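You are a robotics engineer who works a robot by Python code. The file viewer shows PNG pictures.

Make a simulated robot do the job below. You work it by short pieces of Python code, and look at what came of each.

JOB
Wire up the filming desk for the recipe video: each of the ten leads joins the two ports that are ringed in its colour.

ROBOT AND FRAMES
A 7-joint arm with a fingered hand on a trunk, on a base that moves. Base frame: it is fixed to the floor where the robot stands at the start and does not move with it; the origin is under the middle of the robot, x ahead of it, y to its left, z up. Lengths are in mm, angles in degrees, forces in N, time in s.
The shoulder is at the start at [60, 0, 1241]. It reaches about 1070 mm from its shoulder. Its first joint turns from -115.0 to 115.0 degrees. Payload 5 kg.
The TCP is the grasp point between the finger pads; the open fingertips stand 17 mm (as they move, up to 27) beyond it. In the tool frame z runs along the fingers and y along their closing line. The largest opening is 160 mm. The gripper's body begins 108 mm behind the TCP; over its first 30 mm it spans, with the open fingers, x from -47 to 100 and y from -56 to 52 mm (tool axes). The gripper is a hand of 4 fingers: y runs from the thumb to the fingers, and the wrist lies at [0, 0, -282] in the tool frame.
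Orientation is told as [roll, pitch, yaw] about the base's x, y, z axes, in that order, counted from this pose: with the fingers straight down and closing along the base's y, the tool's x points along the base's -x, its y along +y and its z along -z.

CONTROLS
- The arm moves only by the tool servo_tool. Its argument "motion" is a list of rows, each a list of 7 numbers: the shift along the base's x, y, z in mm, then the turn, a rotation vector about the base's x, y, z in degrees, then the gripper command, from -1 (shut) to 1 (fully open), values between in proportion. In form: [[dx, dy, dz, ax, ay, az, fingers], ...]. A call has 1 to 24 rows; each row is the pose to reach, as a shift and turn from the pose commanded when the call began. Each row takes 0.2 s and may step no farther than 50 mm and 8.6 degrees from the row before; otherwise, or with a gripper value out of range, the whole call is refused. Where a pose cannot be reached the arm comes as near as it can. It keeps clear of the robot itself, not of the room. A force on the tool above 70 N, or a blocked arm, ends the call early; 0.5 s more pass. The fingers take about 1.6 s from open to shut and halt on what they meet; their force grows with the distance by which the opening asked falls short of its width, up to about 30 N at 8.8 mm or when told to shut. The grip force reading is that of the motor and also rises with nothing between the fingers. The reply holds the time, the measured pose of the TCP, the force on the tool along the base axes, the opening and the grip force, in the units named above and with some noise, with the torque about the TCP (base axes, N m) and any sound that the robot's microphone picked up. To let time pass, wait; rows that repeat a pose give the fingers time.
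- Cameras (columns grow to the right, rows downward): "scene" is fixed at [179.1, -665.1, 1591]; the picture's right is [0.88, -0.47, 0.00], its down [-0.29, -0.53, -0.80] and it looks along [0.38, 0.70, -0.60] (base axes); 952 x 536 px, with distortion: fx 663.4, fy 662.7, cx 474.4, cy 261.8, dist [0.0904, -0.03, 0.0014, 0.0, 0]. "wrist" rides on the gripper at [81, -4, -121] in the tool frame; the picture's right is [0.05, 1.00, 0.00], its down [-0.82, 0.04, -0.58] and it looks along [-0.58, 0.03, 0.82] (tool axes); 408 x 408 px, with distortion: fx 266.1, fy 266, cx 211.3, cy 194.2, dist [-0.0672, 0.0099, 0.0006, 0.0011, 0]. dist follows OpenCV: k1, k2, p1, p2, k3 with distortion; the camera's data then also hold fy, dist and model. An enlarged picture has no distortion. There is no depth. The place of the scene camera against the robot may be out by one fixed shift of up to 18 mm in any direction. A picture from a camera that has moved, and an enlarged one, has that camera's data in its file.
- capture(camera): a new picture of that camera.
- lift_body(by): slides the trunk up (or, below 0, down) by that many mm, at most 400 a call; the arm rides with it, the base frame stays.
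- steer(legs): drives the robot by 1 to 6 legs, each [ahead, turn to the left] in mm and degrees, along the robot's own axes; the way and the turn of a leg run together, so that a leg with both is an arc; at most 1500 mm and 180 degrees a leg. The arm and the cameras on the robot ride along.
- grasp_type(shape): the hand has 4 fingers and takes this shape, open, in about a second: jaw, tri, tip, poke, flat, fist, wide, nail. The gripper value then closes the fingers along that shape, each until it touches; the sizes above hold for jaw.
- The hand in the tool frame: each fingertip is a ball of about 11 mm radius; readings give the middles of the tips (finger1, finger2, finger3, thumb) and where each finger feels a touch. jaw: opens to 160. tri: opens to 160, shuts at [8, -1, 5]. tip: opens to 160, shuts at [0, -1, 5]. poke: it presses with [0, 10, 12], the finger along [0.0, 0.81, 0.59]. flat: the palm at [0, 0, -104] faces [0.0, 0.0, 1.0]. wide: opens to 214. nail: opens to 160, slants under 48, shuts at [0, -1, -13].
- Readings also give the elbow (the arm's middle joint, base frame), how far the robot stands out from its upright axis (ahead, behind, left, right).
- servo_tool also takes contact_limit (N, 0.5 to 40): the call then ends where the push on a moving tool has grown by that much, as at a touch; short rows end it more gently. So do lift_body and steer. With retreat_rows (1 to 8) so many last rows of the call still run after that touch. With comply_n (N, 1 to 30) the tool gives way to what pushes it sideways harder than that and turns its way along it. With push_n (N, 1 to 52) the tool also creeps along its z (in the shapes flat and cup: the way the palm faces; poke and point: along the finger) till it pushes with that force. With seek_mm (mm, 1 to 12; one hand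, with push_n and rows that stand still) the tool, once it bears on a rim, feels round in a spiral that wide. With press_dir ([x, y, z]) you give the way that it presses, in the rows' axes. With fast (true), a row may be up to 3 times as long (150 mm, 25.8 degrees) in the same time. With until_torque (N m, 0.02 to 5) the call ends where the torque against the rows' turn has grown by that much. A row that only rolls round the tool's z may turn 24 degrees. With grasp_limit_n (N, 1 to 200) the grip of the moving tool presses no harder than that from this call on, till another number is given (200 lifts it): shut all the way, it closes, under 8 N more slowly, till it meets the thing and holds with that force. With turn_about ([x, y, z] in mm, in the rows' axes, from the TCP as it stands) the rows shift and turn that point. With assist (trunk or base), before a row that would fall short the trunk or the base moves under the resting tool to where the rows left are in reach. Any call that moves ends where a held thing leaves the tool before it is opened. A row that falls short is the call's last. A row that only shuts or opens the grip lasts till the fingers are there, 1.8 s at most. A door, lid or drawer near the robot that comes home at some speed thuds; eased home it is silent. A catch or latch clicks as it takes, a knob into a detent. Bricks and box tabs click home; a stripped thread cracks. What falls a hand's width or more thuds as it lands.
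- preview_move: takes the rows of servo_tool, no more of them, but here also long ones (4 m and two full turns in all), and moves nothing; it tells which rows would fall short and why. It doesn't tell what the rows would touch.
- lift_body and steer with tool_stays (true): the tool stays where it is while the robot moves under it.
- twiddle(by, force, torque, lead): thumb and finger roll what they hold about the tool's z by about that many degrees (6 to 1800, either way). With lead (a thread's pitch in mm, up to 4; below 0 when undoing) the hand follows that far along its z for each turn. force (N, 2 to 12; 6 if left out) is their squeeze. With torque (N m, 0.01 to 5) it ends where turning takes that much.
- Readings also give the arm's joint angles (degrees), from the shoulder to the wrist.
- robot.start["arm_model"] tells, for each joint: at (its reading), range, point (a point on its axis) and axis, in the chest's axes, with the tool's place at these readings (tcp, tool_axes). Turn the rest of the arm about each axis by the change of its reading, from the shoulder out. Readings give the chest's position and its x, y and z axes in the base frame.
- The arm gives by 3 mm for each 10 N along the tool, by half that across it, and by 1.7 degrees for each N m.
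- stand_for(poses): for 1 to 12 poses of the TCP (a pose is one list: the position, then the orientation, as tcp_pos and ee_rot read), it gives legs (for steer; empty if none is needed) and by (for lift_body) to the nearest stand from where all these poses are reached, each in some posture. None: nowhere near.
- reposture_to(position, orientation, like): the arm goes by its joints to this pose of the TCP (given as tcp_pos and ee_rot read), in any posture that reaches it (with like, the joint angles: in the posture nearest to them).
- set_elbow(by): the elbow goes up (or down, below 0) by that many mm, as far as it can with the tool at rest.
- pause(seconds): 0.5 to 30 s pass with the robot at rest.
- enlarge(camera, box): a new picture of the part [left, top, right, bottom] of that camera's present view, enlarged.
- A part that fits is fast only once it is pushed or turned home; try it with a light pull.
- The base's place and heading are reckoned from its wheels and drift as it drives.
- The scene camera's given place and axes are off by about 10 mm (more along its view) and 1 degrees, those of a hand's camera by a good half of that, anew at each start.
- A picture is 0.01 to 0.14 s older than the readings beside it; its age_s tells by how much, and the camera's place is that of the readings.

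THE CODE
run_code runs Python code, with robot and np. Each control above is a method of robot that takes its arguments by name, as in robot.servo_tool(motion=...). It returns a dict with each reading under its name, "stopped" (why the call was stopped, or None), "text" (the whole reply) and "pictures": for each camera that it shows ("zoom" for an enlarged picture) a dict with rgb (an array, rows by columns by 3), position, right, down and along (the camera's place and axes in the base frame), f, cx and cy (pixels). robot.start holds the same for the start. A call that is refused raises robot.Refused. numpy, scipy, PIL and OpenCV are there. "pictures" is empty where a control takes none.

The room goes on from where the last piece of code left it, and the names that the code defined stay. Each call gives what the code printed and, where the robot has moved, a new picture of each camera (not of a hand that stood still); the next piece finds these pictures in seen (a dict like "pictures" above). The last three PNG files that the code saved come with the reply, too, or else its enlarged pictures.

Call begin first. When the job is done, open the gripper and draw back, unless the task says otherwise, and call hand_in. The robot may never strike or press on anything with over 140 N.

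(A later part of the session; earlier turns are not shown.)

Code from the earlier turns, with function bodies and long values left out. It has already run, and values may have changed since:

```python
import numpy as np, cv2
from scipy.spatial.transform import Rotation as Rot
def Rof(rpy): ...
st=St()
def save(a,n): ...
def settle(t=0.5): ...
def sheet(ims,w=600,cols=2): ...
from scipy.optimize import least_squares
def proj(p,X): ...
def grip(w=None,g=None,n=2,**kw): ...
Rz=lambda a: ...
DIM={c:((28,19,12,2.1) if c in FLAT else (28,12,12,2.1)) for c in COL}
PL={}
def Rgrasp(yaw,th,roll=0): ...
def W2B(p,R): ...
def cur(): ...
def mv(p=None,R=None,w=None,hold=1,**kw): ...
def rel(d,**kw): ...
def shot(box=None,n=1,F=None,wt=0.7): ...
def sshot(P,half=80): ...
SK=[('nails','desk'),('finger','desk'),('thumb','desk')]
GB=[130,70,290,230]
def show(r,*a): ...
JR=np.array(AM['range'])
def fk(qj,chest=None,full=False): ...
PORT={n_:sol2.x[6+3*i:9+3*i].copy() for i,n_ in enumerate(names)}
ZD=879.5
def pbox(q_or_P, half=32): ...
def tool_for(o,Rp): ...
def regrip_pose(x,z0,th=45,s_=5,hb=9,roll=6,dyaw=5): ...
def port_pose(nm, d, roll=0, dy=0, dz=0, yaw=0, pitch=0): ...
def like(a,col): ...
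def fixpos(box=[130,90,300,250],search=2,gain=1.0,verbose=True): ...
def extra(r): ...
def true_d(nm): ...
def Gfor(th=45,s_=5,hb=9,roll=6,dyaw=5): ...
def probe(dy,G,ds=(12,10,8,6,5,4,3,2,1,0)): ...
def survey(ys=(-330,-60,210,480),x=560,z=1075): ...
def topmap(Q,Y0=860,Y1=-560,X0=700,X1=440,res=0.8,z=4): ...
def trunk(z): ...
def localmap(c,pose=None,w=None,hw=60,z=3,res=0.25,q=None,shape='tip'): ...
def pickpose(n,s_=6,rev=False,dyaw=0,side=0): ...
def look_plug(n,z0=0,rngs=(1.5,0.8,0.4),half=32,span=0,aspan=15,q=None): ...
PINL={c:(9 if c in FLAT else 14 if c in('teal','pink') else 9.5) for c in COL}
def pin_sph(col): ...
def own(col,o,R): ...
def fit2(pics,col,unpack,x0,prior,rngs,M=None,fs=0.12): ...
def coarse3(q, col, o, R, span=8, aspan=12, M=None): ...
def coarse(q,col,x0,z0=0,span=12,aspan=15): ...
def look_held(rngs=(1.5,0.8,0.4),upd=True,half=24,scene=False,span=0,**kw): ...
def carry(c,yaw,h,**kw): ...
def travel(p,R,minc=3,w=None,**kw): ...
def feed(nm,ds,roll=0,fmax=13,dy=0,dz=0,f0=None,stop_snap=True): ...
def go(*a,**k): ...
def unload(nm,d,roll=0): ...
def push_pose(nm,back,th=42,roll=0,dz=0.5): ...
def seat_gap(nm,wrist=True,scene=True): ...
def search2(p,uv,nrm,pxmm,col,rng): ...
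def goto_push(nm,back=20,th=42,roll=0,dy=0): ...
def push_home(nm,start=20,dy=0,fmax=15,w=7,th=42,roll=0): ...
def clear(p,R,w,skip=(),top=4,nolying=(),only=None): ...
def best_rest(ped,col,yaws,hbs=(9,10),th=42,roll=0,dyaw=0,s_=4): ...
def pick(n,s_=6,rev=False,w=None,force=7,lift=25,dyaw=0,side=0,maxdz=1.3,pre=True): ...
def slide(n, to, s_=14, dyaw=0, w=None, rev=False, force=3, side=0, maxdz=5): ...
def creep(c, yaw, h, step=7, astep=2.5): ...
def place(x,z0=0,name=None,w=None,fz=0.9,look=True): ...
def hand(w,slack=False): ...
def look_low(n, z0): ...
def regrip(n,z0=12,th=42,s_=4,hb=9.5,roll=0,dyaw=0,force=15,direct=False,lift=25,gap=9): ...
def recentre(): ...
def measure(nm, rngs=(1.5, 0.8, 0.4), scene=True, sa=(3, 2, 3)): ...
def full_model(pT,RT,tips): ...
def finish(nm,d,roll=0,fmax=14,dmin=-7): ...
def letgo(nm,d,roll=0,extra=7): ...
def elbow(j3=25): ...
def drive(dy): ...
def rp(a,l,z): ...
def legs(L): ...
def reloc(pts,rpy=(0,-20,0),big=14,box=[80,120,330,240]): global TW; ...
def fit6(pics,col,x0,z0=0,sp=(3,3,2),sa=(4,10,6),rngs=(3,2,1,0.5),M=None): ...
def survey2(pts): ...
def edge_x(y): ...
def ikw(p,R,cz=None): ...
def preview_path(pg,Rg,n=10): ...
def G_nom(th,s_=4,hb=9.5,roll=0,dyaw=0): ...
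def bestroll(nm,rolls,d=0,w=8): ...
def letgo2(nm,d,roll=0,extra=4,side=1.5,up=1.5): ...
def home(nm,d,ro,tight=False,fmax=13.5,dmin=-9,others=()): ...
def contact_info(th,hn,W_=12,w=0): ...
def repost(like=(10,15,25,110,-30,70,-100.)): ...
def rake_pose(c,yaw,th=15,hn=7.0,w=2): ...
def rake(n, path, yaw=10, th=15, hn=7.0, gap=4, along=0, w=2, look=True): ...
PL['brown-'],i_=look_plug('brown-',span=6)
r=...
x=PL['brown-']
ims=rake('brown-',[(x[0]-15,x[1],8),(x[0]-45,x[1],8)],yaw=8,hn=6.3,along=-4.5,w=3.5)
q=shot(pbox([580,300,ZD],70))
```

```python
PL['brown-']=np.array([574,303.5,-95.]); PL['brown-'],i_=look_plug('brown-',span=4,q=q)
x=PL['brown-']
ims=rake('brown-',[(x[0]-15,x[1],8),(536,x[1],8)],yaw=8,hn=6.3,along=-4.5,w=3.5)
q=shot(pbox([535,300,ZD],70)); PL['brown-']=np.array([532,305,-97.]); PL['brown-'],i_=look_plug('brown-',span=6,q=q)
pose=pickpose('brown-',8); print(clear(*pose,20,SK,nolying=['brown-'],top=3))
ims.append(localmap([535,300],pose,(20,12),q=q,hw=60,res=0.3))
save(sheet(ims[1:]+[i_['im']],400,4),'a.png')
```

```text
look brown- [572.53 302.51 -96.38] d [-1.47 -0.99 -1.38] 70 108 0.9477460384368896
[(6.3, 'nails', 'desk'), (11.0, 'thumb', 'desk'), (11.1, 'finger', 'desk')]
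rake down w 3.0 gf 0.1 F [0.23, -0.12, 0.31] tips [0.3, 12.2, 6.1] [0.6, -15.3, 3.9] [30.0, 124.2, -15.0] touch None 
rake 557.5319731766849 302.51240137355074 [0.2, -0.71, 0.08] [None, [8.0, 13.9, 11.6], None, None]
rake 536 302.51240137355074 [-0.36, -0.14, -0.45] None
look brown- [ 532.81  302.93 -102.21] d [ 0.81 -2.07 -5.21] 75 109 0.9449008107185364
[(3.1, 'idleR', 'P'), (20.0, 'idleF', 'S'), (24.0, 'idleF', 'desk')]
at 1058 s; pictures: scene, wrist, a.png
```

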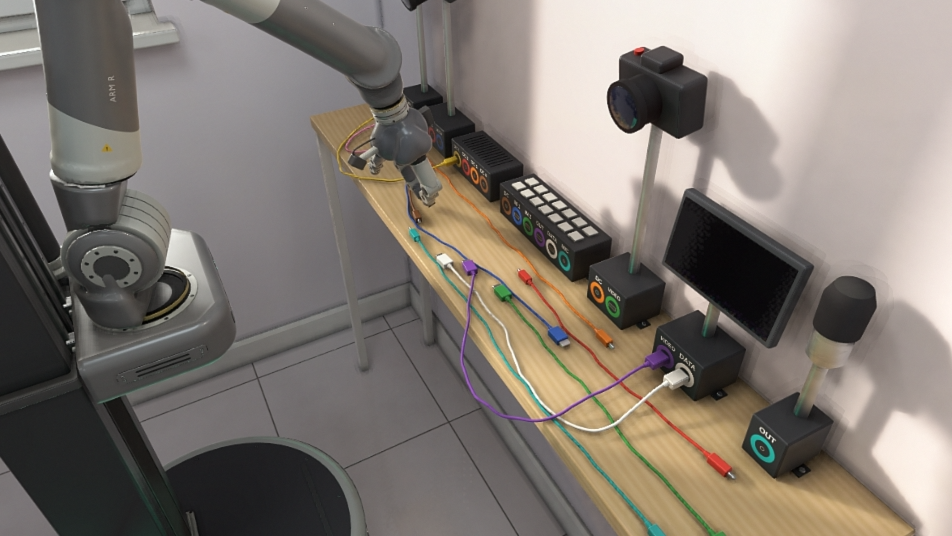

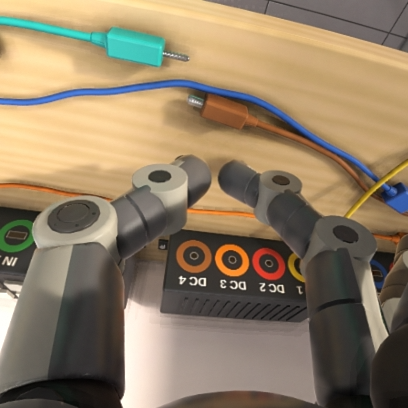

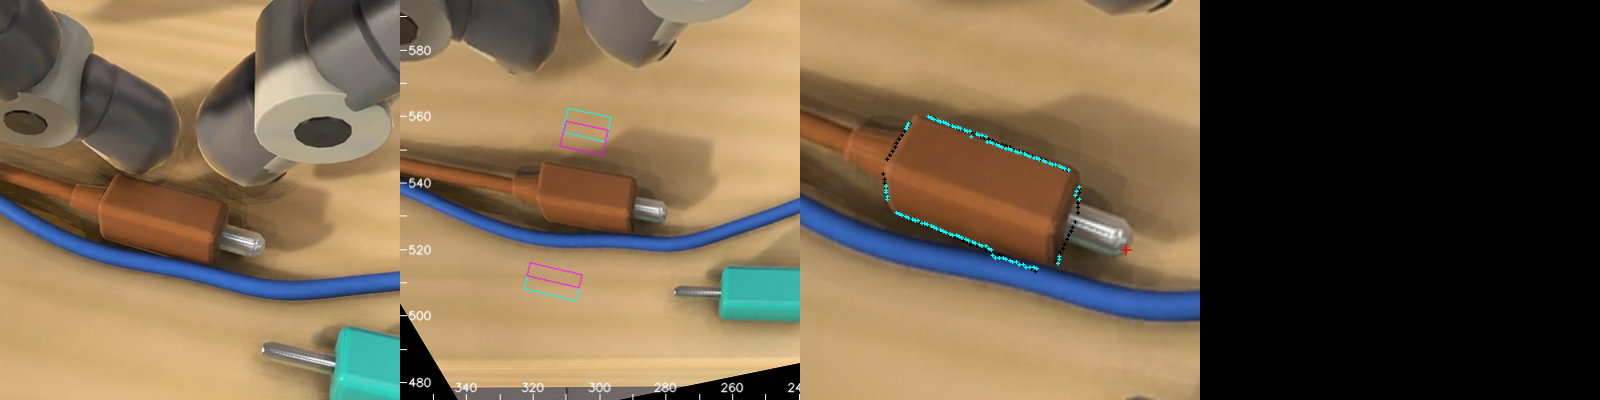

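```python
r=travel([530,300,960],Rof([0,0,-45]),w=30); r=travel([525,295,945],Rof([0,0,-94]),w=30)
PL['teal+'],i2=look_plug('teal+',span=3,aspan=8)
ims=pick('brown-',s_=8,dyaw=5,lift=20,force=7)
x=PL['teal+']
r=creep([x[0]-6,x[1]-15],-98,28); r=creep([x[0],x[1]],-98,27)
ims+=place([x[0],x[1]+0.5,-98],12)
save(sheet([i2['im']]+ims,300,5),'a.png')
```

```text
look teal+ [505.01 249.82  88.23] d [-0.59 -0.88  0.73] 63 82 0.7989498376846313
[(4.0, 'idleR', 'P'), (19.6, 'idleF', 'S')]
look brown- [ 533.5   303.83 -100.31] d [0.69 0.9  1.9 ] 90 112 0.6994351148605347
down -0.6 w 19.1 gf 0.0 F [-0.27, -0.18, 1.22] tips [-0.3, 20.1, 6.1] [-0.1, -21.8, 5.4] [29.8, 123.6, -13.5] touch [None, None, None, [2.7, -25.0, 18.6]] 
shut w 6.6 gf 7.3 F [0.66, 0.25, 1.3] tips [-0.4, 13.3, 6.2] [0.2, -16.6, 4.1] [30.2, 103.2, 2.0] touch [None, [-0.1, 4.8, 7.2], None, [0.2, -9.4, 9.2]] 
lifted w 6.2 6.9 [0.2, 0.25, -0.2]
held d [-4.31 -3.37  0.22] [ -0.41   0.02 -11.19] 16 74 sd [0.3 0.9 4.9 2.2 2.3]
creep [np.float64(499.01106774905185), np.float64(234.82195484353315)] w 6.2 6.6 [-0.3, -0.2, -0.5]
creep [np.float64(505.01106774905185), np.float64(249.82195484353315)] w 6.2 7.2 [-1.3, -0.1, -0.8]
held d [-1.11  2.95 -0.24] [ 4.13  0.18 13.44] 18 58 sd [0.2 1.  1.6 3.  0.9]
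set down at 0.5 [0.05, 0.51, 1.16]
look brown- [ 503.67  243.78 -102.41] d [-1.34 -6.54 -4.41] 32 110 0.5828447937965393
at 1083 s; pictures: scene, wrist, a.png
```

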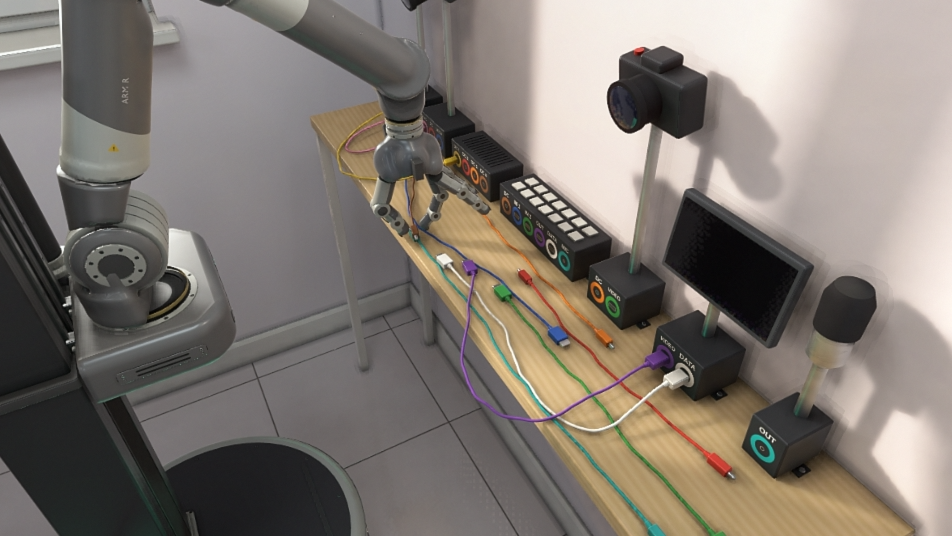

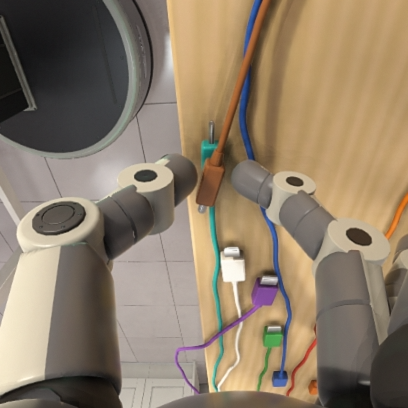

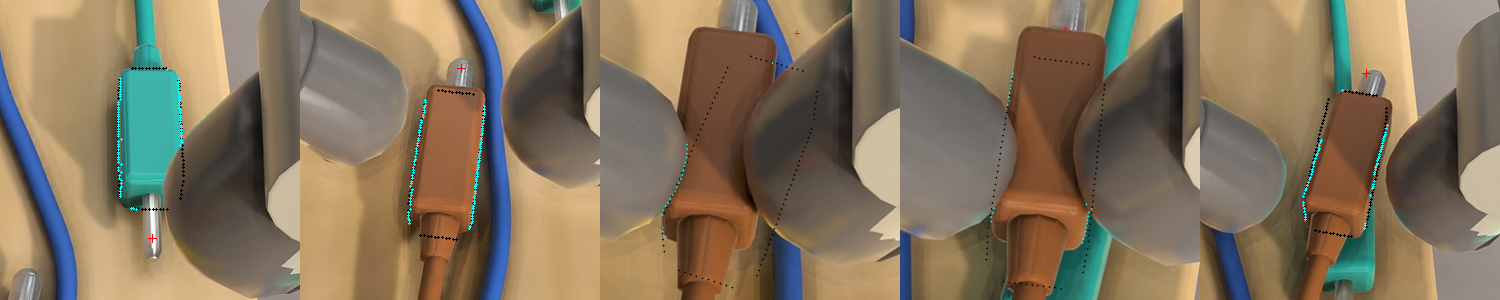

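```python
q=shot(pbox([504,244,ZD+18],30)); a=q['rgb'].astype(float)
save(sheet([q['rgb'],(np.clip(like(a,'brown'),0,1)[...,None]*[255,255,255]).astype(np.uint8),(np.clip((a[...,0]-a[...,1])/(a.sum(-1)+1)*4,0,1)[...,None]*[255,255,255]).astype(np.uint8)],400,3),'a.png')
c=proj(q,np.array([503.7,244,ZD+24])).astype(int); print(a[c[1],c[0]],a[50,50],a[350,300])
```

```text
[114.  73.  50.] [182. 151. 105.] [172. 140.  94.]
at 1083 s; pictures: a.png
```

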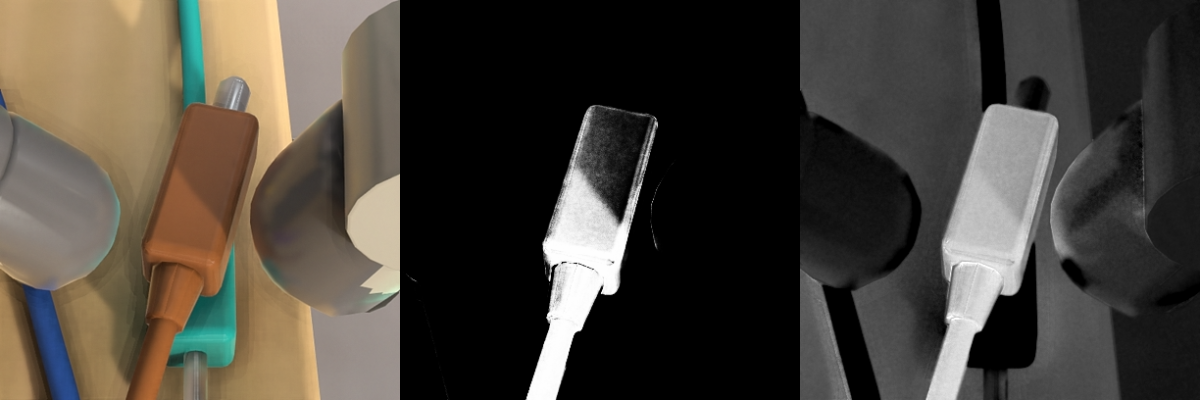

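```python
_like0=like
def like(a,col):
    if col=='brown':
        a=np.asarray(a,float); s=a.sum(-1)+8; rg=(a[...,0]-a[...,1])/s; gb=(a[...,1]-a[...,2])/s
        return 1/(1+np.exp(-np.clip((rg-0.128)/0.008,-30,30)))/(1+np.exp(-np.clip((gb-0.03)/0.008,-30,30)))/(1+np.exp(-(a.max(-1)-35)/5))
    return _like0(a,col)
PL['brown-'],i_=look_plug('brown-',12,span=3,aspan=8)
x=PL['brown-']
st.slack=True
for ro in (0,3,5):
    pg,Rg=regrip_pose(x,12,42,4,9.5,ro,0); print(ro,clear(pg,Rg,21,SK[1:],nolying=['brown-'],top=2),clear(pg,Rg,7,SK[1:],nolying=['brown-'],top=2))
st.slack=False
ims=[i_['im']]+regrip('brown-',12,th=42,s_=4,hb=9.5,roll=4,dyaw=0,force=14,direct=True,lift=30)
print(st.last['grip_width'],st.last['finger_force'],st.last['joint angles'])
save(sheet(ims,330,4),'a.png')
```

```text
look brown- [ 503.13  243.94 -105.6 ] d [-0.53  0.16 -3.19] 77 110 0.9408776164054871
0 [(-4.6, 'idleRs', 'desk'), (6.1, 'nails', 'desk')] [(-4.6, 'idleRs', 'desk'), (1.6, 'thumb', 'teal+')]
3 [(1.0, 'idleRs', 'desk'), (4.6, 'nails', 'desk')] [(1.0, 'idleRs', 'desk'), (1.0, 'thumb', 'teal+')]
5 [(3.6, 'nails', 'desk'), (4.8, 'idleRs', 'desk')] [(0.6, 'thumb', 'teal+'), (4.0, 'nails', 'desk')]
[(2.9, 'idleRs', 'desk'), (5.6, 'thumb', 'teal+'), (9.7, 'finger', 'teal+')]
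low brown- [ 0.02  0.6  -0.28  2.56  0.13 -0.  ] 46 71
at plug [0.04, 0.01, -0.47] None [-19.1, 26.4, 5.8, 110.1, -65.5, 88.1, 36.8]
low brown- [ 0.23 -0.02 -0.11 -0.88 -0.23 -0.01] 39 67
shut w 8.8 gf 14.1 F [-0.19, -0.3, 0.01] tips [1.1, 14.3, 5.2] [0.2, -16.0, 3.5] [29.9, 93.4, 3.0] touch [None, [-0.2, 6.2, 5.0], None, [-0.2, -6.0, 5.0]] 
held d [0.13 0.7  0.6 ] [ 0.31 -0.76 -0.11] 8 27 sd [0.5 0.4 2.8 1.  3. ]
8.8 13.9 [-19.5, 23.5, 5.5, 109.3, -65.8, 91.7, 32.9]
at 1094 s; pictures: scene, wrist, a.png
```

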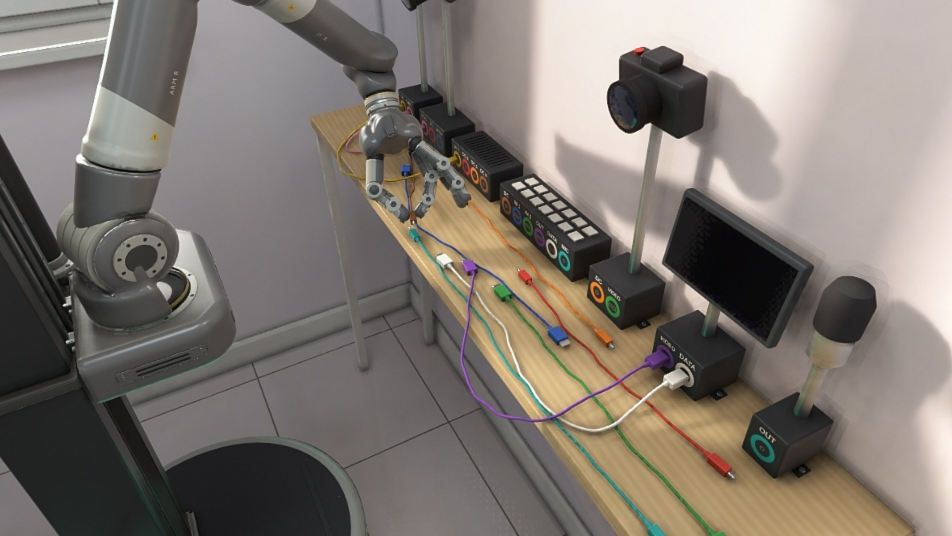

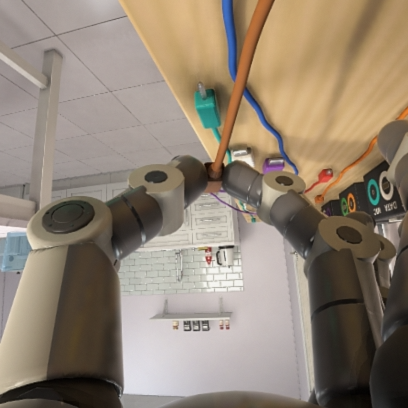

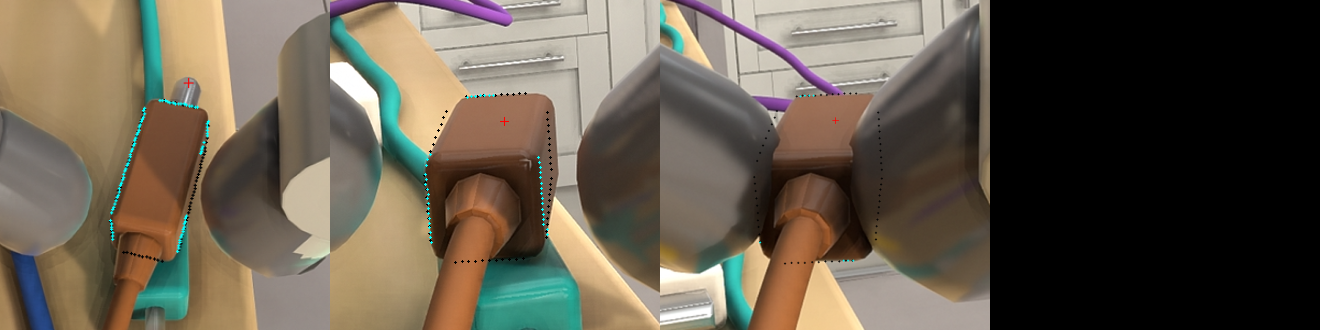

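```python
ims=[]
for c,yw,h in (([515,190],-90,90),([525,130],-80,130),([530,85],-70,160)):
    r=carry(c,yw,h,step=12,astep=3); print(r['joint angles'],r['grip_width'],r['finger_force'],r['wrist_force']); ims.append(sshot([560,400,ZD],110)['rgb'])
save(sheet(ims,520,3),'a.png')
```

```text
[-15.5, 12.6, 4.5, 117.7, -68.7, 81.2, 23.1] 8.8 13.7 [0.0, -0.6, -1.1]
[-10.3, 3.6, 1.4, 122.0, -69.2, 71.3, 11.7] 8.8 13.6 [-1.0, -1.1, 0.3]
[-6.3, -3.7, -2.6, 125.3, -67.4, 60.4, 0.1] 8.8 14.0 [0.9, 0.2, -0.4]
at 1099 s; pictures: scene, wrist, a.png
```

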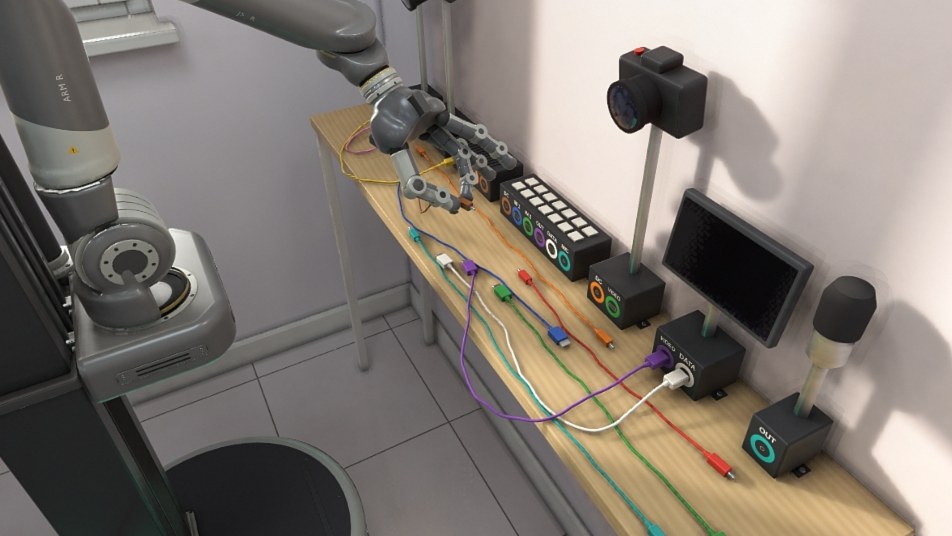

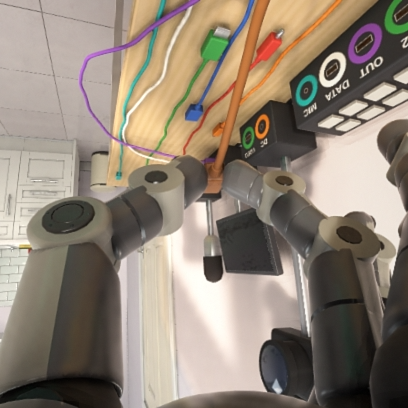

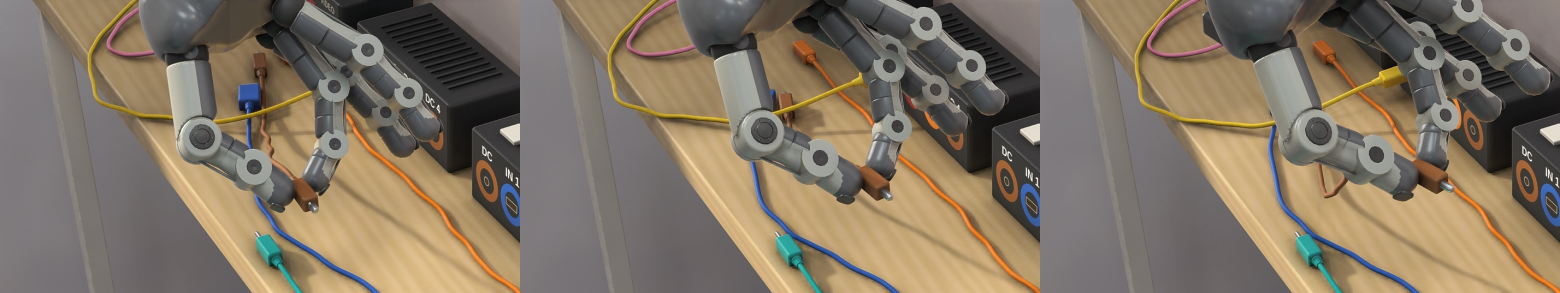

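```python
r=carry([540,45],-55,160,step=12,astep=3); print(r['joint angles'])
trunk(930)
r=carry([585,90],-20,130,step=12,astep=3); print(r['joint angles'])
save(sshot([560,350,ZD],130)['rgb'],'a.png')
```

```text
[-2.9, -8.3, -9.9, 129.6, -61.7, 41.3, -14.3]
[-11.0, -14.3, -24.6, 121.6, -17.0, 34.4, -86.3]
at 1107 s; pictures: scene, wrist, a.png
```

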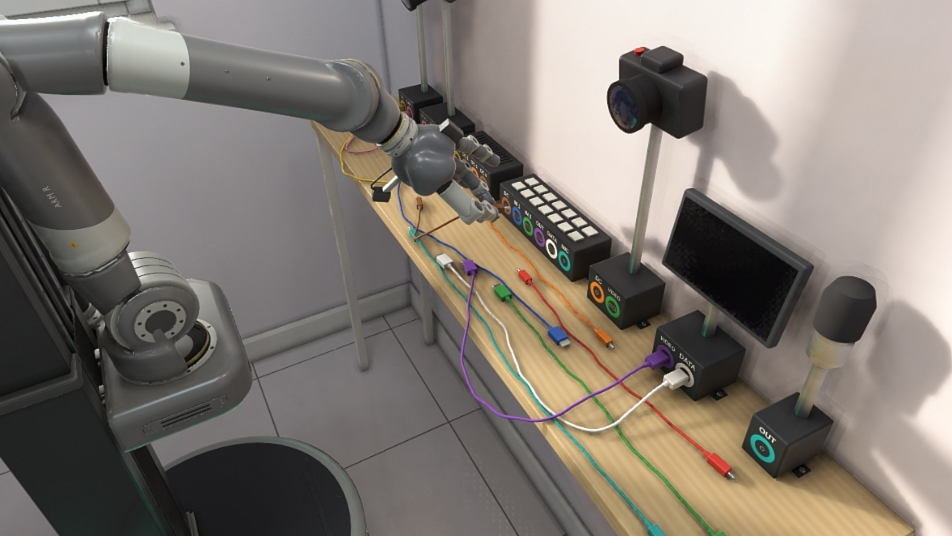

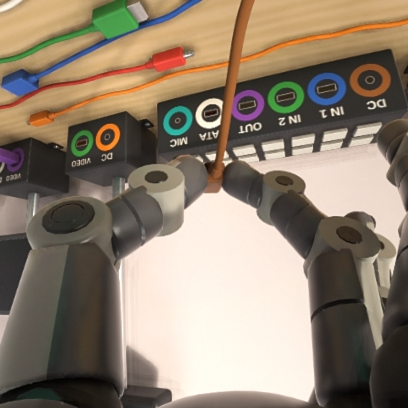

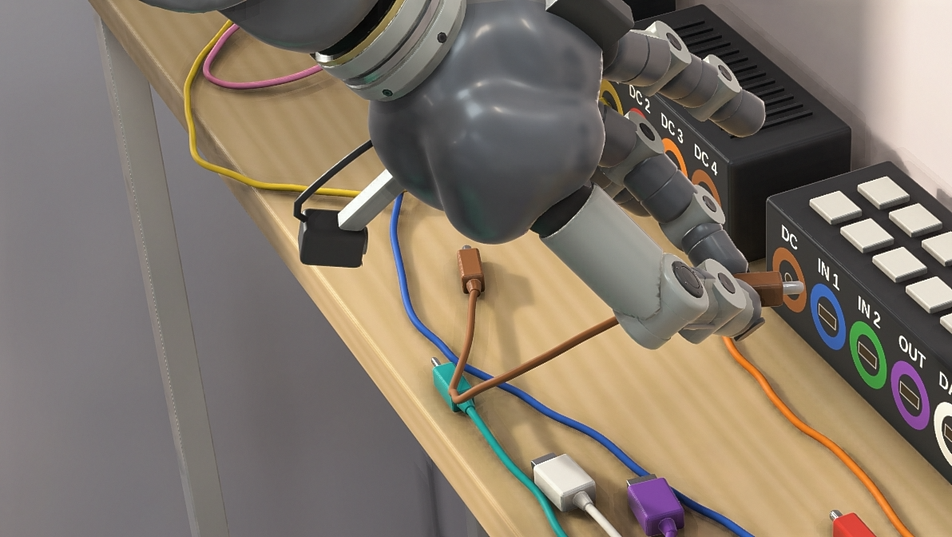

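```python
r=carry([610,190],-5,85,step=10,astep=3); print(r['joint angles'])
nm='S_brown'; recentre(); ro=bestroll(nm,(0,5,8,11,14))
ro=11
r=travel(*tool_for(*port_pose(nm,28,ro,dz=22)),step=10); ims=measure(nm,rngs=(2,1,0.5)); print(r['joint angles'])
save(sheet(ims,400,3),'a.png')
```

```text
[-24.3, -11.0, -30.4, 125.4, -2.3, 26.1, -100.9]
recentre -0.1
0 [(-6.2, 'idleFs', 'P'), (10.3, 'nails', 'S')]
5 [(-1.7, 'idleFs', 'P'), (10.3, 'nails', 'S')]
8 [(2.5, 'idleFs', 'P'), (10.3, 'nails', 'S')]
11 [(6.9, 'idleFs', 'P'), (10.3, 'nails', 'S')]
14 [(10.3, 'nails', 'S'), (11.2, 'idleFs', 'P')]
fix [ 0.33 -0.16  0.01] [-0.03 -0.13  0.13] [('P_brown', np.float64(0.35)), ('S_brown', np.float64(0.31))]
scene [-0.3   0.2   0.22] 4
measure [-0.28 -0.14  0.01  1.38  0.13 -2.16] [(23, 31), (58, 58)] 73 sd [0.1 0.2 0.2 1.5 0.5 0.7]
[-43.3, -2.7, -55.8, 124.0, 42.0, 31.2, -145.3]
at 1111 s; pictures: scene, wrist, a.png
```

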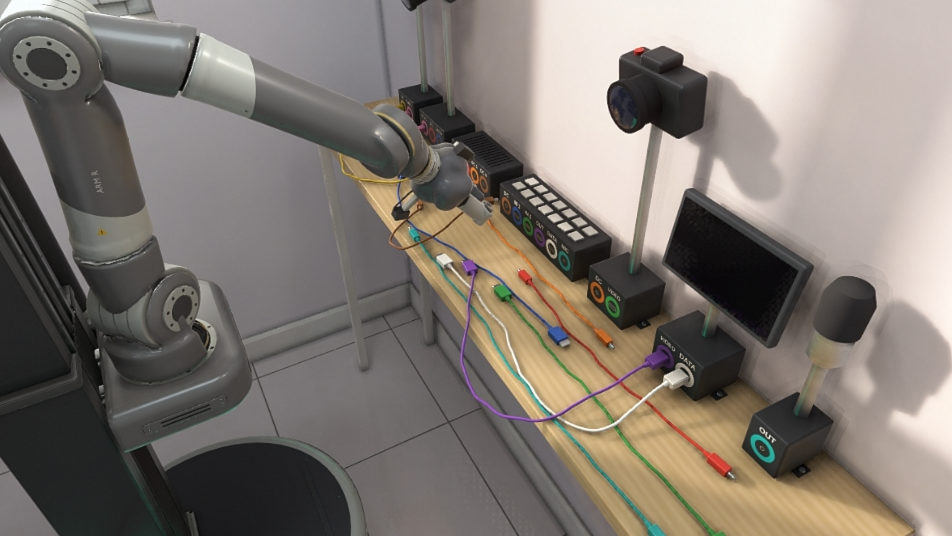

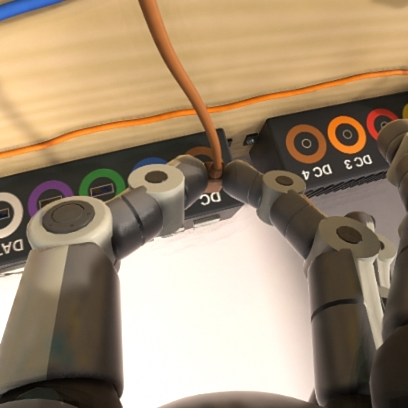

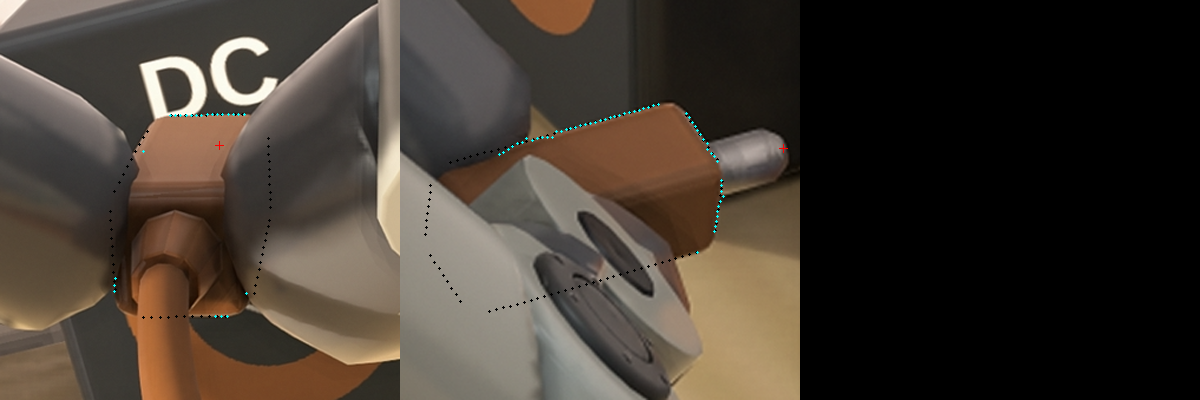

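```python
def enter(nm,ro,guard=True,minc=1,fmax=5,dz=0):
    pin=PINL[nm[2:]]
    r=travel(*tool_for(*port_pose(nm,pin+4.5,ro)),step=6,guard=guard,minc=minc); ims=measure(nm); print(r['joint angles'])
    r=mv(*tool_for(*port_pose(nm,pin+2.5,ro)),hold=2)
    d=feed(nm,list(np.arange(pin+0.5,3.9,-1.5)),ro,fmax=fmax)
    ims.append(sshot(PORT[nm],20)['rgb']); save(sheet(ims,400,3),'a.png'); return d
d=enter(nm,ro)
```

```text
fix [-0.33 -1.26 -0.08] [ 0.12  0.19 -0.14] [('S_brown', np.float64(0.37))]
scene [-0.48 -0.14  0.37] 4
measure [-0.35 -0.1   0.1  -0.14 -0.   -0.53] [(30, 32), (56, 56)] 74 sd [0.1 0.2 0.2 1.7 0.5 0.7]
[-41.6, 3.9, -56.8, 123.3, 53.7, 34.9, -159.3]
10.0 [ 0.1  0.4 -0.5] w 8.8 gf 14.6 idle False False [93.7, 3.3]
8.5 [-0.5 -1.  -0.3] w 8.8 gf 13.6 idle False False [93.7, 3.3]
7.0 [-2.3 -1.2 -0.1] w 8.8 gf 14.1 idle False False [93.7, 3.3]
5.5 [-4.  -0.5 -0. ] w 8.8 gf 13.7 idle False False [93.7, 3.3]
4.0 [-5.2 -1.5 -0.2] w 8.9 gf 14.2 idle False False [93.7, 3.3]
at 1118 s; pictures: scene, wrist, a.png
```

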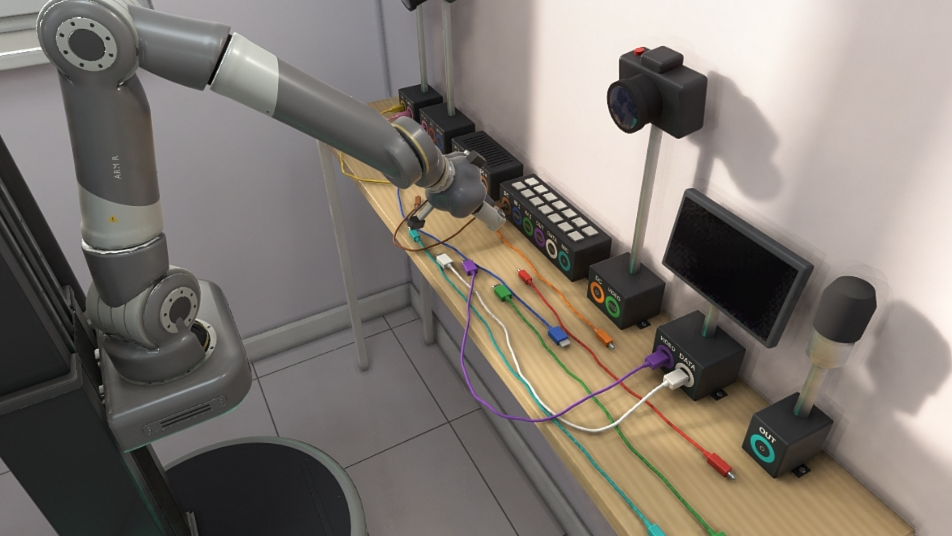

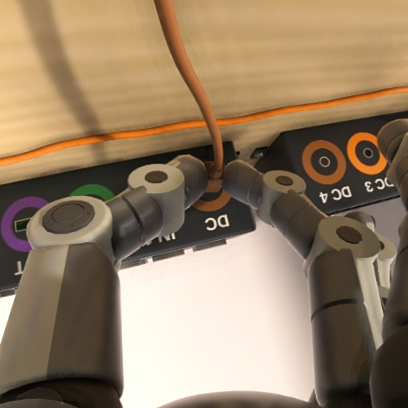

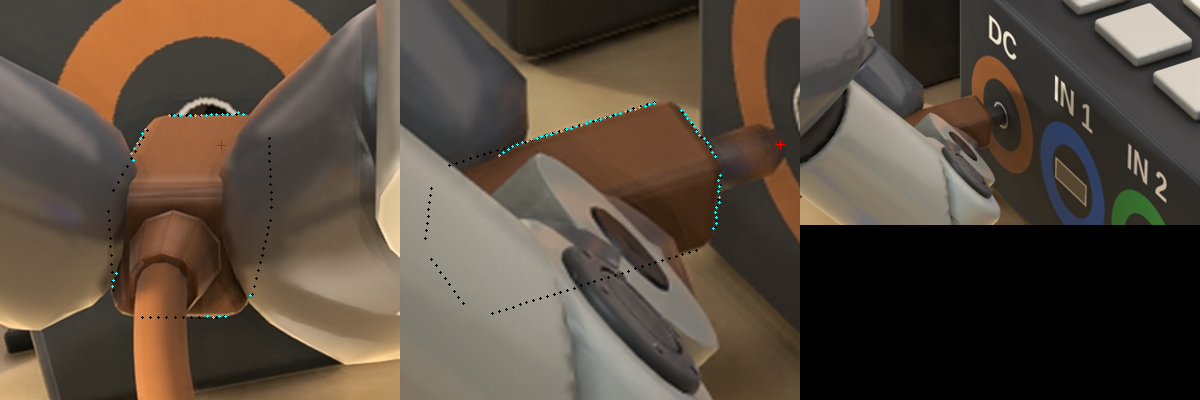

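```python
d=home(nm,4,ro); print(st.last['joint angles'])
```

```text
HEARD snap
finish 3:-5/-1/-0 2:-8/-1/1 1:-8/-2/0 0:-9/-1/0 -1:-8/-1/-0 -2:-8/-1/-0 -3:-10/-1/-0 -4:-10/-0/0 -5:-14/-1/-0 w 9.0 14.1 snap
unloaded at 0.0 [-1.54, 0.26, -0.04]
open [-0.01, 0.22, 0.14] None
gap S_brown [-0.04 -0.05  0.14 12.   -0.22 -0.34] 142 187
[-41.6, -2.6, -54.8, 123.9, 42.9, 32.9, -150.0]
at 1134 s; pictures: scene, wrist, a.png
```

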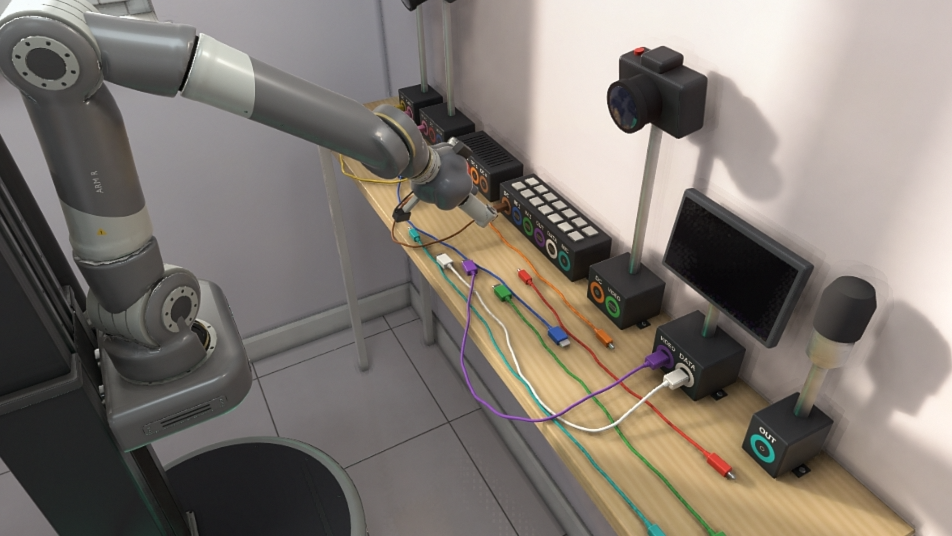

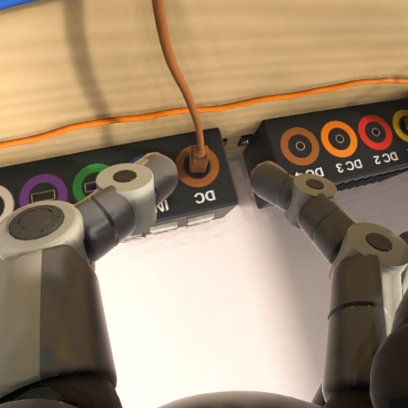

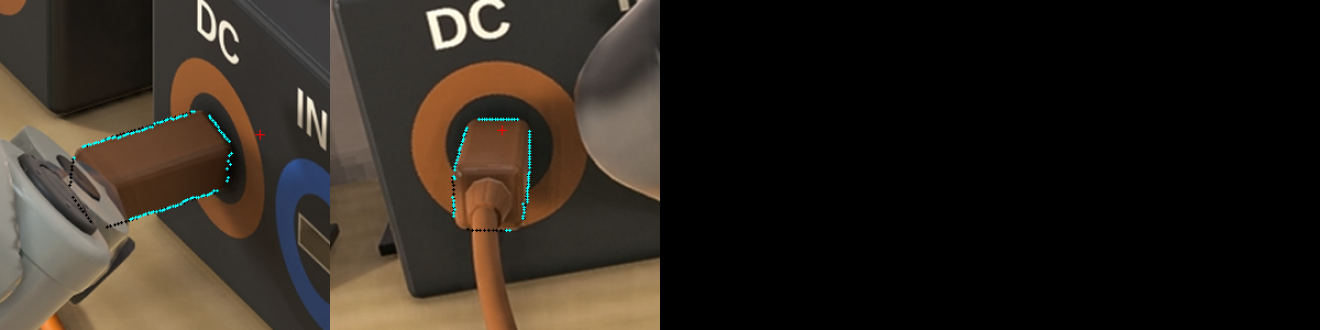

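```python
def retreat(force=False,cz=1040):
    p,R=cur(); yb=st.last['chest position'][1]
    r=travel([min(p[0],575),p[1],max(p[2],1020)],Rof([0,-22,0]),w=40,guard=False)
    trunk(cz); j=st.last['joint angles']
    if force or abs(j[2]-20)>35:
        r=travel([470,np.clip(p[1],yb-100,yb+200),1130],Rof([0,-5,0]),w=30,guard=False); r=travel([430,yb+100,1180],Rof([0,0,0]),guard=False); repost()
retreat()
Q=survey2([(550,470,1060),(555,230,1060)])
im=topmap(Q,Y0=720,Y1=-20,res=0.55); save(im,'a.png'); print(st.last['joint angles'])
```

```text
reposture None [12.5, -9.2, 23.2, 99.2, -31.1, 108.5, -113.9]
[23.3, 3.8, 22.9, 104.7, -22.6, 74.8, -110.2]
at 1150 s; pictures: scene, wrist, a.png
```

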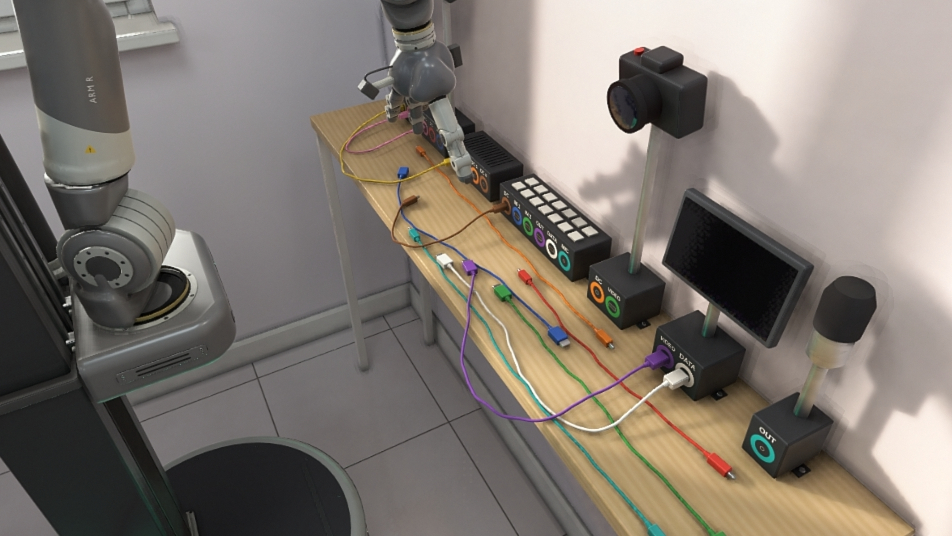

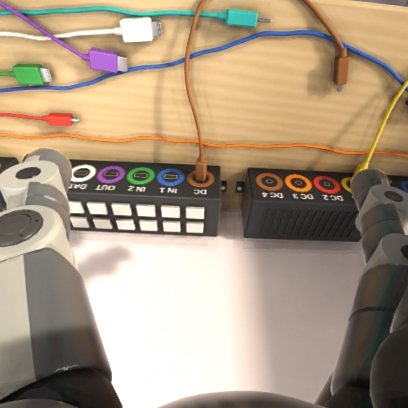

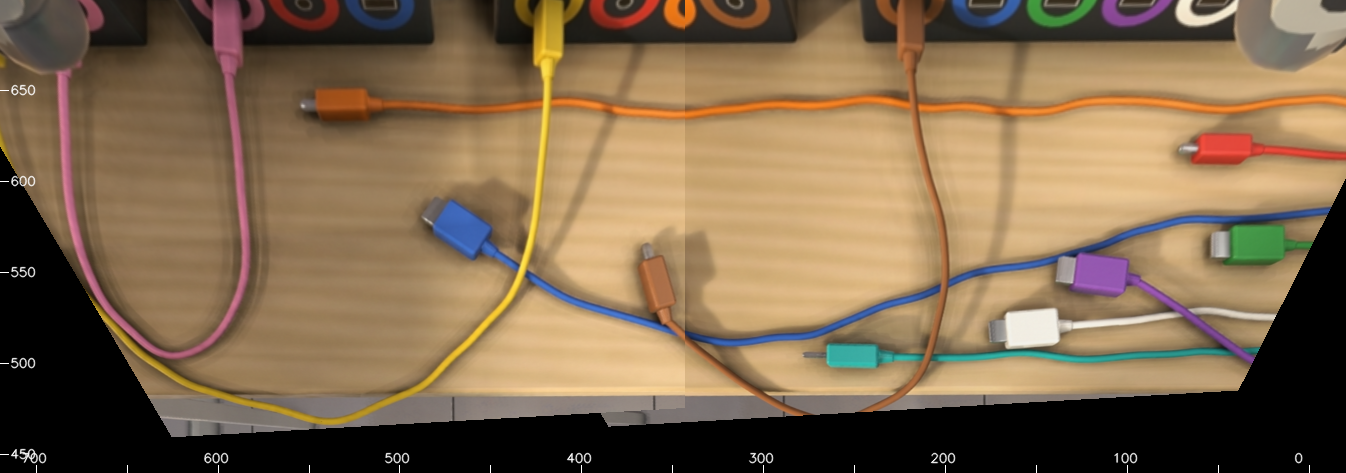

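```python
PL['brown+']=np.array([543,358,12.]); PL['blue+']=np.array([572,465,57.])
for n in ('brown+','blue+'): PL[n],_=look_plug(n,span=6,q=Q[0])
for n in ('white+','purple+','teal+','red+','green+'):
    x,_=look_plug(n,span=8,q=Q[1]); PL[n]=x
def ik0(p,R,cz=None,q0=None):
    ch=np.array(st.last['chest position']); 
    if cz: ch[2]=cz
    q0=np.array(st.last['joint angles'] if q0 is None else q0,float); pb,Rb=W2B(p,R)
    def f(qj):
        pp,RR=fk(qj,ch); return np.concatenate([(pp-pb)/5,Rot.from_matrix(RR@Rb.T).as_rotvec(degrees=True)/0.5,0.02*(qj-q0)*[0,0,1,0,.1,0,.1]])
    so=least_squares(f,np.clip(q0,JR[:,0]+5,JR[:,1]-5),bounds=(JR[:,0]+3,JR[:,1]-3)); return [int(a) for a in so.x],round(np.abs(so.fun[:6]).max(),2)
for yw in (20,35,50,60):
    pg,Rg=regrip_pose(np.r_[PL['blue+'][:2],yw],12,42,4,9.5,2,0); print(yw,[ik0(pg,Rg,cz) for cz in (930,1040)])
    o_=best_rest('blue+','brown',[yw],hbs=(10,),roll=2); print('   ',[(round(t[0],1),t[2],t[3],t[4],t[6][1:]) for t in o_[:2]])
```

```text
look brown+ [543.11 360.38  12.77] d [0.11 2.38 0.77] 82 134 0.9829344749450684
look blue+ [572.38 465.8   55.7 ] d [ 0.38  0.8  -1.3 ] 97 145 0.9568563103675842
look white+ [518.97 153.75  94.71] d [-0.1   0.2   0.92] 110 119 0.8465995192527771
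look purple+ [548.13 117.74  82.05] d [-1.87  2.74  2.05] 84 124 0.9698049426078796
look teal+ [504.15 250.63  88.81] d [-0.86  0.8   0.58] 111 117 0.9670661091804504
look red+ [616.97  50.05  90.06] d [-1.53 -0.57 -1.22] 86 120 0.8072893619537354
look green+ [564.48  32.42  89.89] d [-1.48  2.   -0.7 ] 117 129 0.9465781450271606
20 [([0, -3, 22, 130, 6, 12, -95], np.float64(0.0)), ([-2, 9, 22, 136, 23, -9, -104], np.float64(0.0))]
    [(2.2, 10, -3, np.float64(-6.0), ('nails', 'blue+')), (2.2, 10, -3, np.float64(-4.0), ('thumb', 'blue+boot'))]
35 [([7, -2, 22, 128, 45, 24, -157], np.float64(0.0)), ([6, 11, 23, 135, -65, -14, -31], np.float64(0.0))]
    [(2.1, 10, -3, np.float64(-6.0), ('finger', 'blue+')), (2.0, 10, -3, np.float64(-4.0), ('thumb', 'blue+'))]
50 [([64, 9, 78, 124, 34, 32, -168], np.float64(0.09)), ([48, 27, 64, 130, 35, 9, -168], np.float64(0.02))]
    [(1.8, 10, -1.5, np.float64(-4.0), ('finger', 'blue+')), (1.8, 10, -3, np.float64(-4.0), ('finger', 'blue+'))]
60 [([61, 18, 76, 119, 19, 37, -168], np.float64(0.04)), ([49, 32, 64, 125, 18, 19, -168], np.float64(0.01))]
    [(1.9, 10, 0, np.float64(-2.0), ('finger', 'blue+')), (1.9, 10, -3, np.float64(-2.0), ('finger', 'blue+'))]
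at 1150 s; pictures: none, as the robot has not moved
```

```python
r=travel([545,380,970],Rof([0,0,20]),w=30)
r=travel([555,440,955],Rof([0,0,30]),w=30); PL['blue+'],i2=look_plug('blue+',span=2,aspan=5)
ims=pick('brown+',s_=8,dyaw=5,lift=26,force=7)
x=PL['blue+']
r=creep([556,420],30,36); r=creep([x[0]+4,x[1]+10],42,32); r=creep([x[0],x[1]],48,27); print(r['joint angles'])
c=x[:2]+(Rz(48)@[-1.5,-2,0])[:2]
ims+=place([c[0],c[1],48],12)
save(sheet([i2['im']]+ims,300,5),'a.png')
```

```text
look blue+ [573.49 466.04  55.84] d [1.1  0.23 0.14] 68 117 0.8025634288787842
[(24.0, 'idleF', 'desk'), (26.6, 'idleR', 'desk')]
look brown+ [543.11 359.14  15.51] d [-0.01 -1.24  2.74] 110 113 0.9271436333656311
down 1.6 w 19.7 gf 0.1 F [0.04, 0.28, 1.45] tips [-0.7, 19.2, 5.2] [-0.4, -22.9, 3.7] [30.2, 125.4, -14.7] touch None 
Traceback (most recent call last):
  File "code141", line 3, in <module>
    ims=pick('brown+',s_=8,dyaw=5,lift=26,force=7)
  File "code61", line 10, in pick
    if dz>maxdz: q=shot(GB); save(q['rgb'],'a.png'); raise RuntimeError('early touch')
                                                     ^^^^^^^^^^^^^^^^^^^^^^^^^^^^^^^^^
RuntimeError: early touch
at 1157 s; pictures: scene, wrist, a.png
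```

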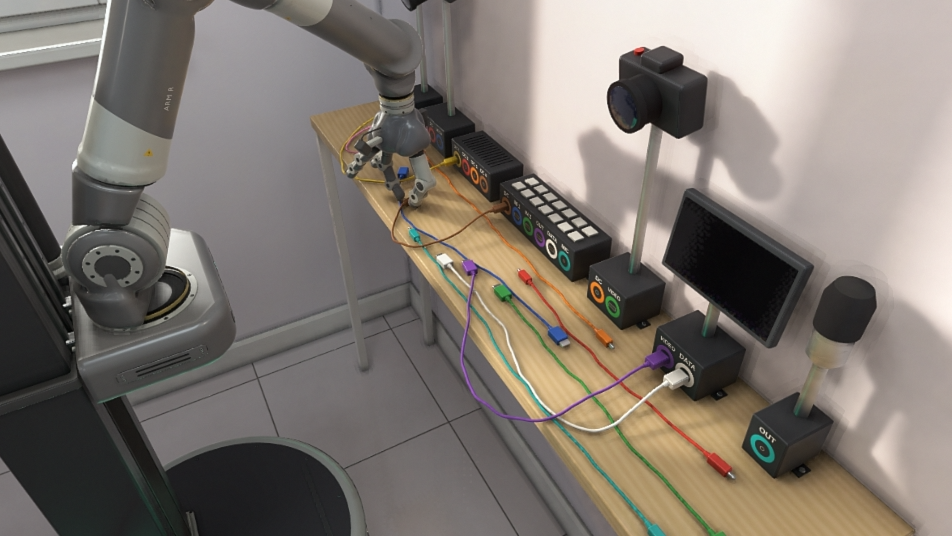

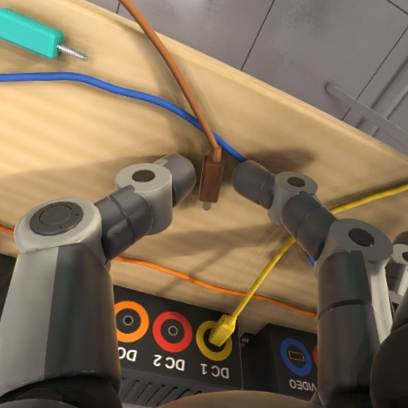

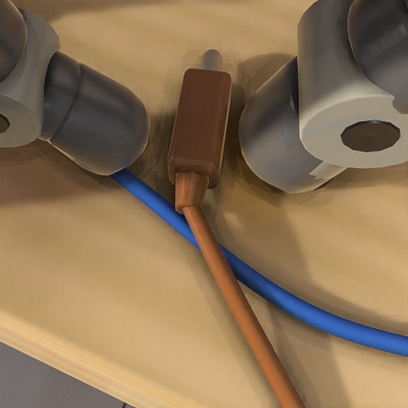

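```python
r=rel([0,0,15],step=5)
pose=pickpose('brown+',16,False,-4); im0=localmap(PL['brown+'],pose,(20,12),hw=40,res=0.25)
ims=pick('brown+',s_=16,dyaw=-4,lift=26,force=7)
x=PL['blue+']
r=creep([556,420],30,36); r=creep([x[0]+4,x[1]+10],42,32); r=creep([x[0],x[1]],48,27); print(r['joint angles'])
c=x[:2]+(Rz(48)@[-1.5,-2,0])[:2]
ims+=place([c[0],c[1],48],12)
save(sheet([im0]+ims,300,5),'a.png')
```

```text
[(22.8, 'idleF', 'blue+'), (24.0, 'idleF', 'desk')]
look brown+ [543.51 358.14  15.48] d [ 0.4  -0.99 -0.03] 107 112 0.9414803385734558
down -0.3 w 19.8 gf 0.0 F [0.0, 0.04, 2.05] tips [-0.3, 20.1, 5.8] [0.4, -21.0, 4.0] [30.2, 125.4, -14.7] touch [None, None, None, [-1.7, -24.7, 19.3]] 
shut w 8.9 gf 6.7 F [0.26, -0.74, 1.85] tips [0.2, 15.0, 6.0] [0.1, -16.1, 3.6] [30.0, 103.0, 0.7] touch [None, [0.1, 5.5, 7.6], [-36.6, 98.8, 6.9], [0.0, -9.2, 8.9]] 
lifted w 8.9 7.3 [-0.21, 0.31, 0.05]
held d [-1.02  0.69  0.15] [ 0.24 -0.27 -2.85] 61 72 sd [0.1 0.8 0.9 2.5 0.6]
creep [556, 420] w 8.9 6.9 [0.1, -0.3, -0.6]
creep [np.float64(577.4872376986712), np.float64(476.03683288304484)] w 8.9 6.9 [0.2, 0.0, -0.1]
creep [np.float64(573.4872376986712), np.float64(466.03683288304484)] w 8.9 7.4 [0.3, -0.4, 0.0]
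[2.9, 29.8, 35.8, 95.6, -39.1, 71.5, -117.3]
held d [-0.32 -0.13  0.3 ] [ 0.05 -0.49 -0.67] 59 71 sd [0.1 0.8 0.9 2.5 0.6]
set down at -0.5 [-0.27, 0.1, 2.8]
look brown+ [574.14 464.69  52.93] d [0.17 1.11 4.93] 104 110 0.8978381752967834
at 1181 s; pictures: scene, wrist, a.png
```

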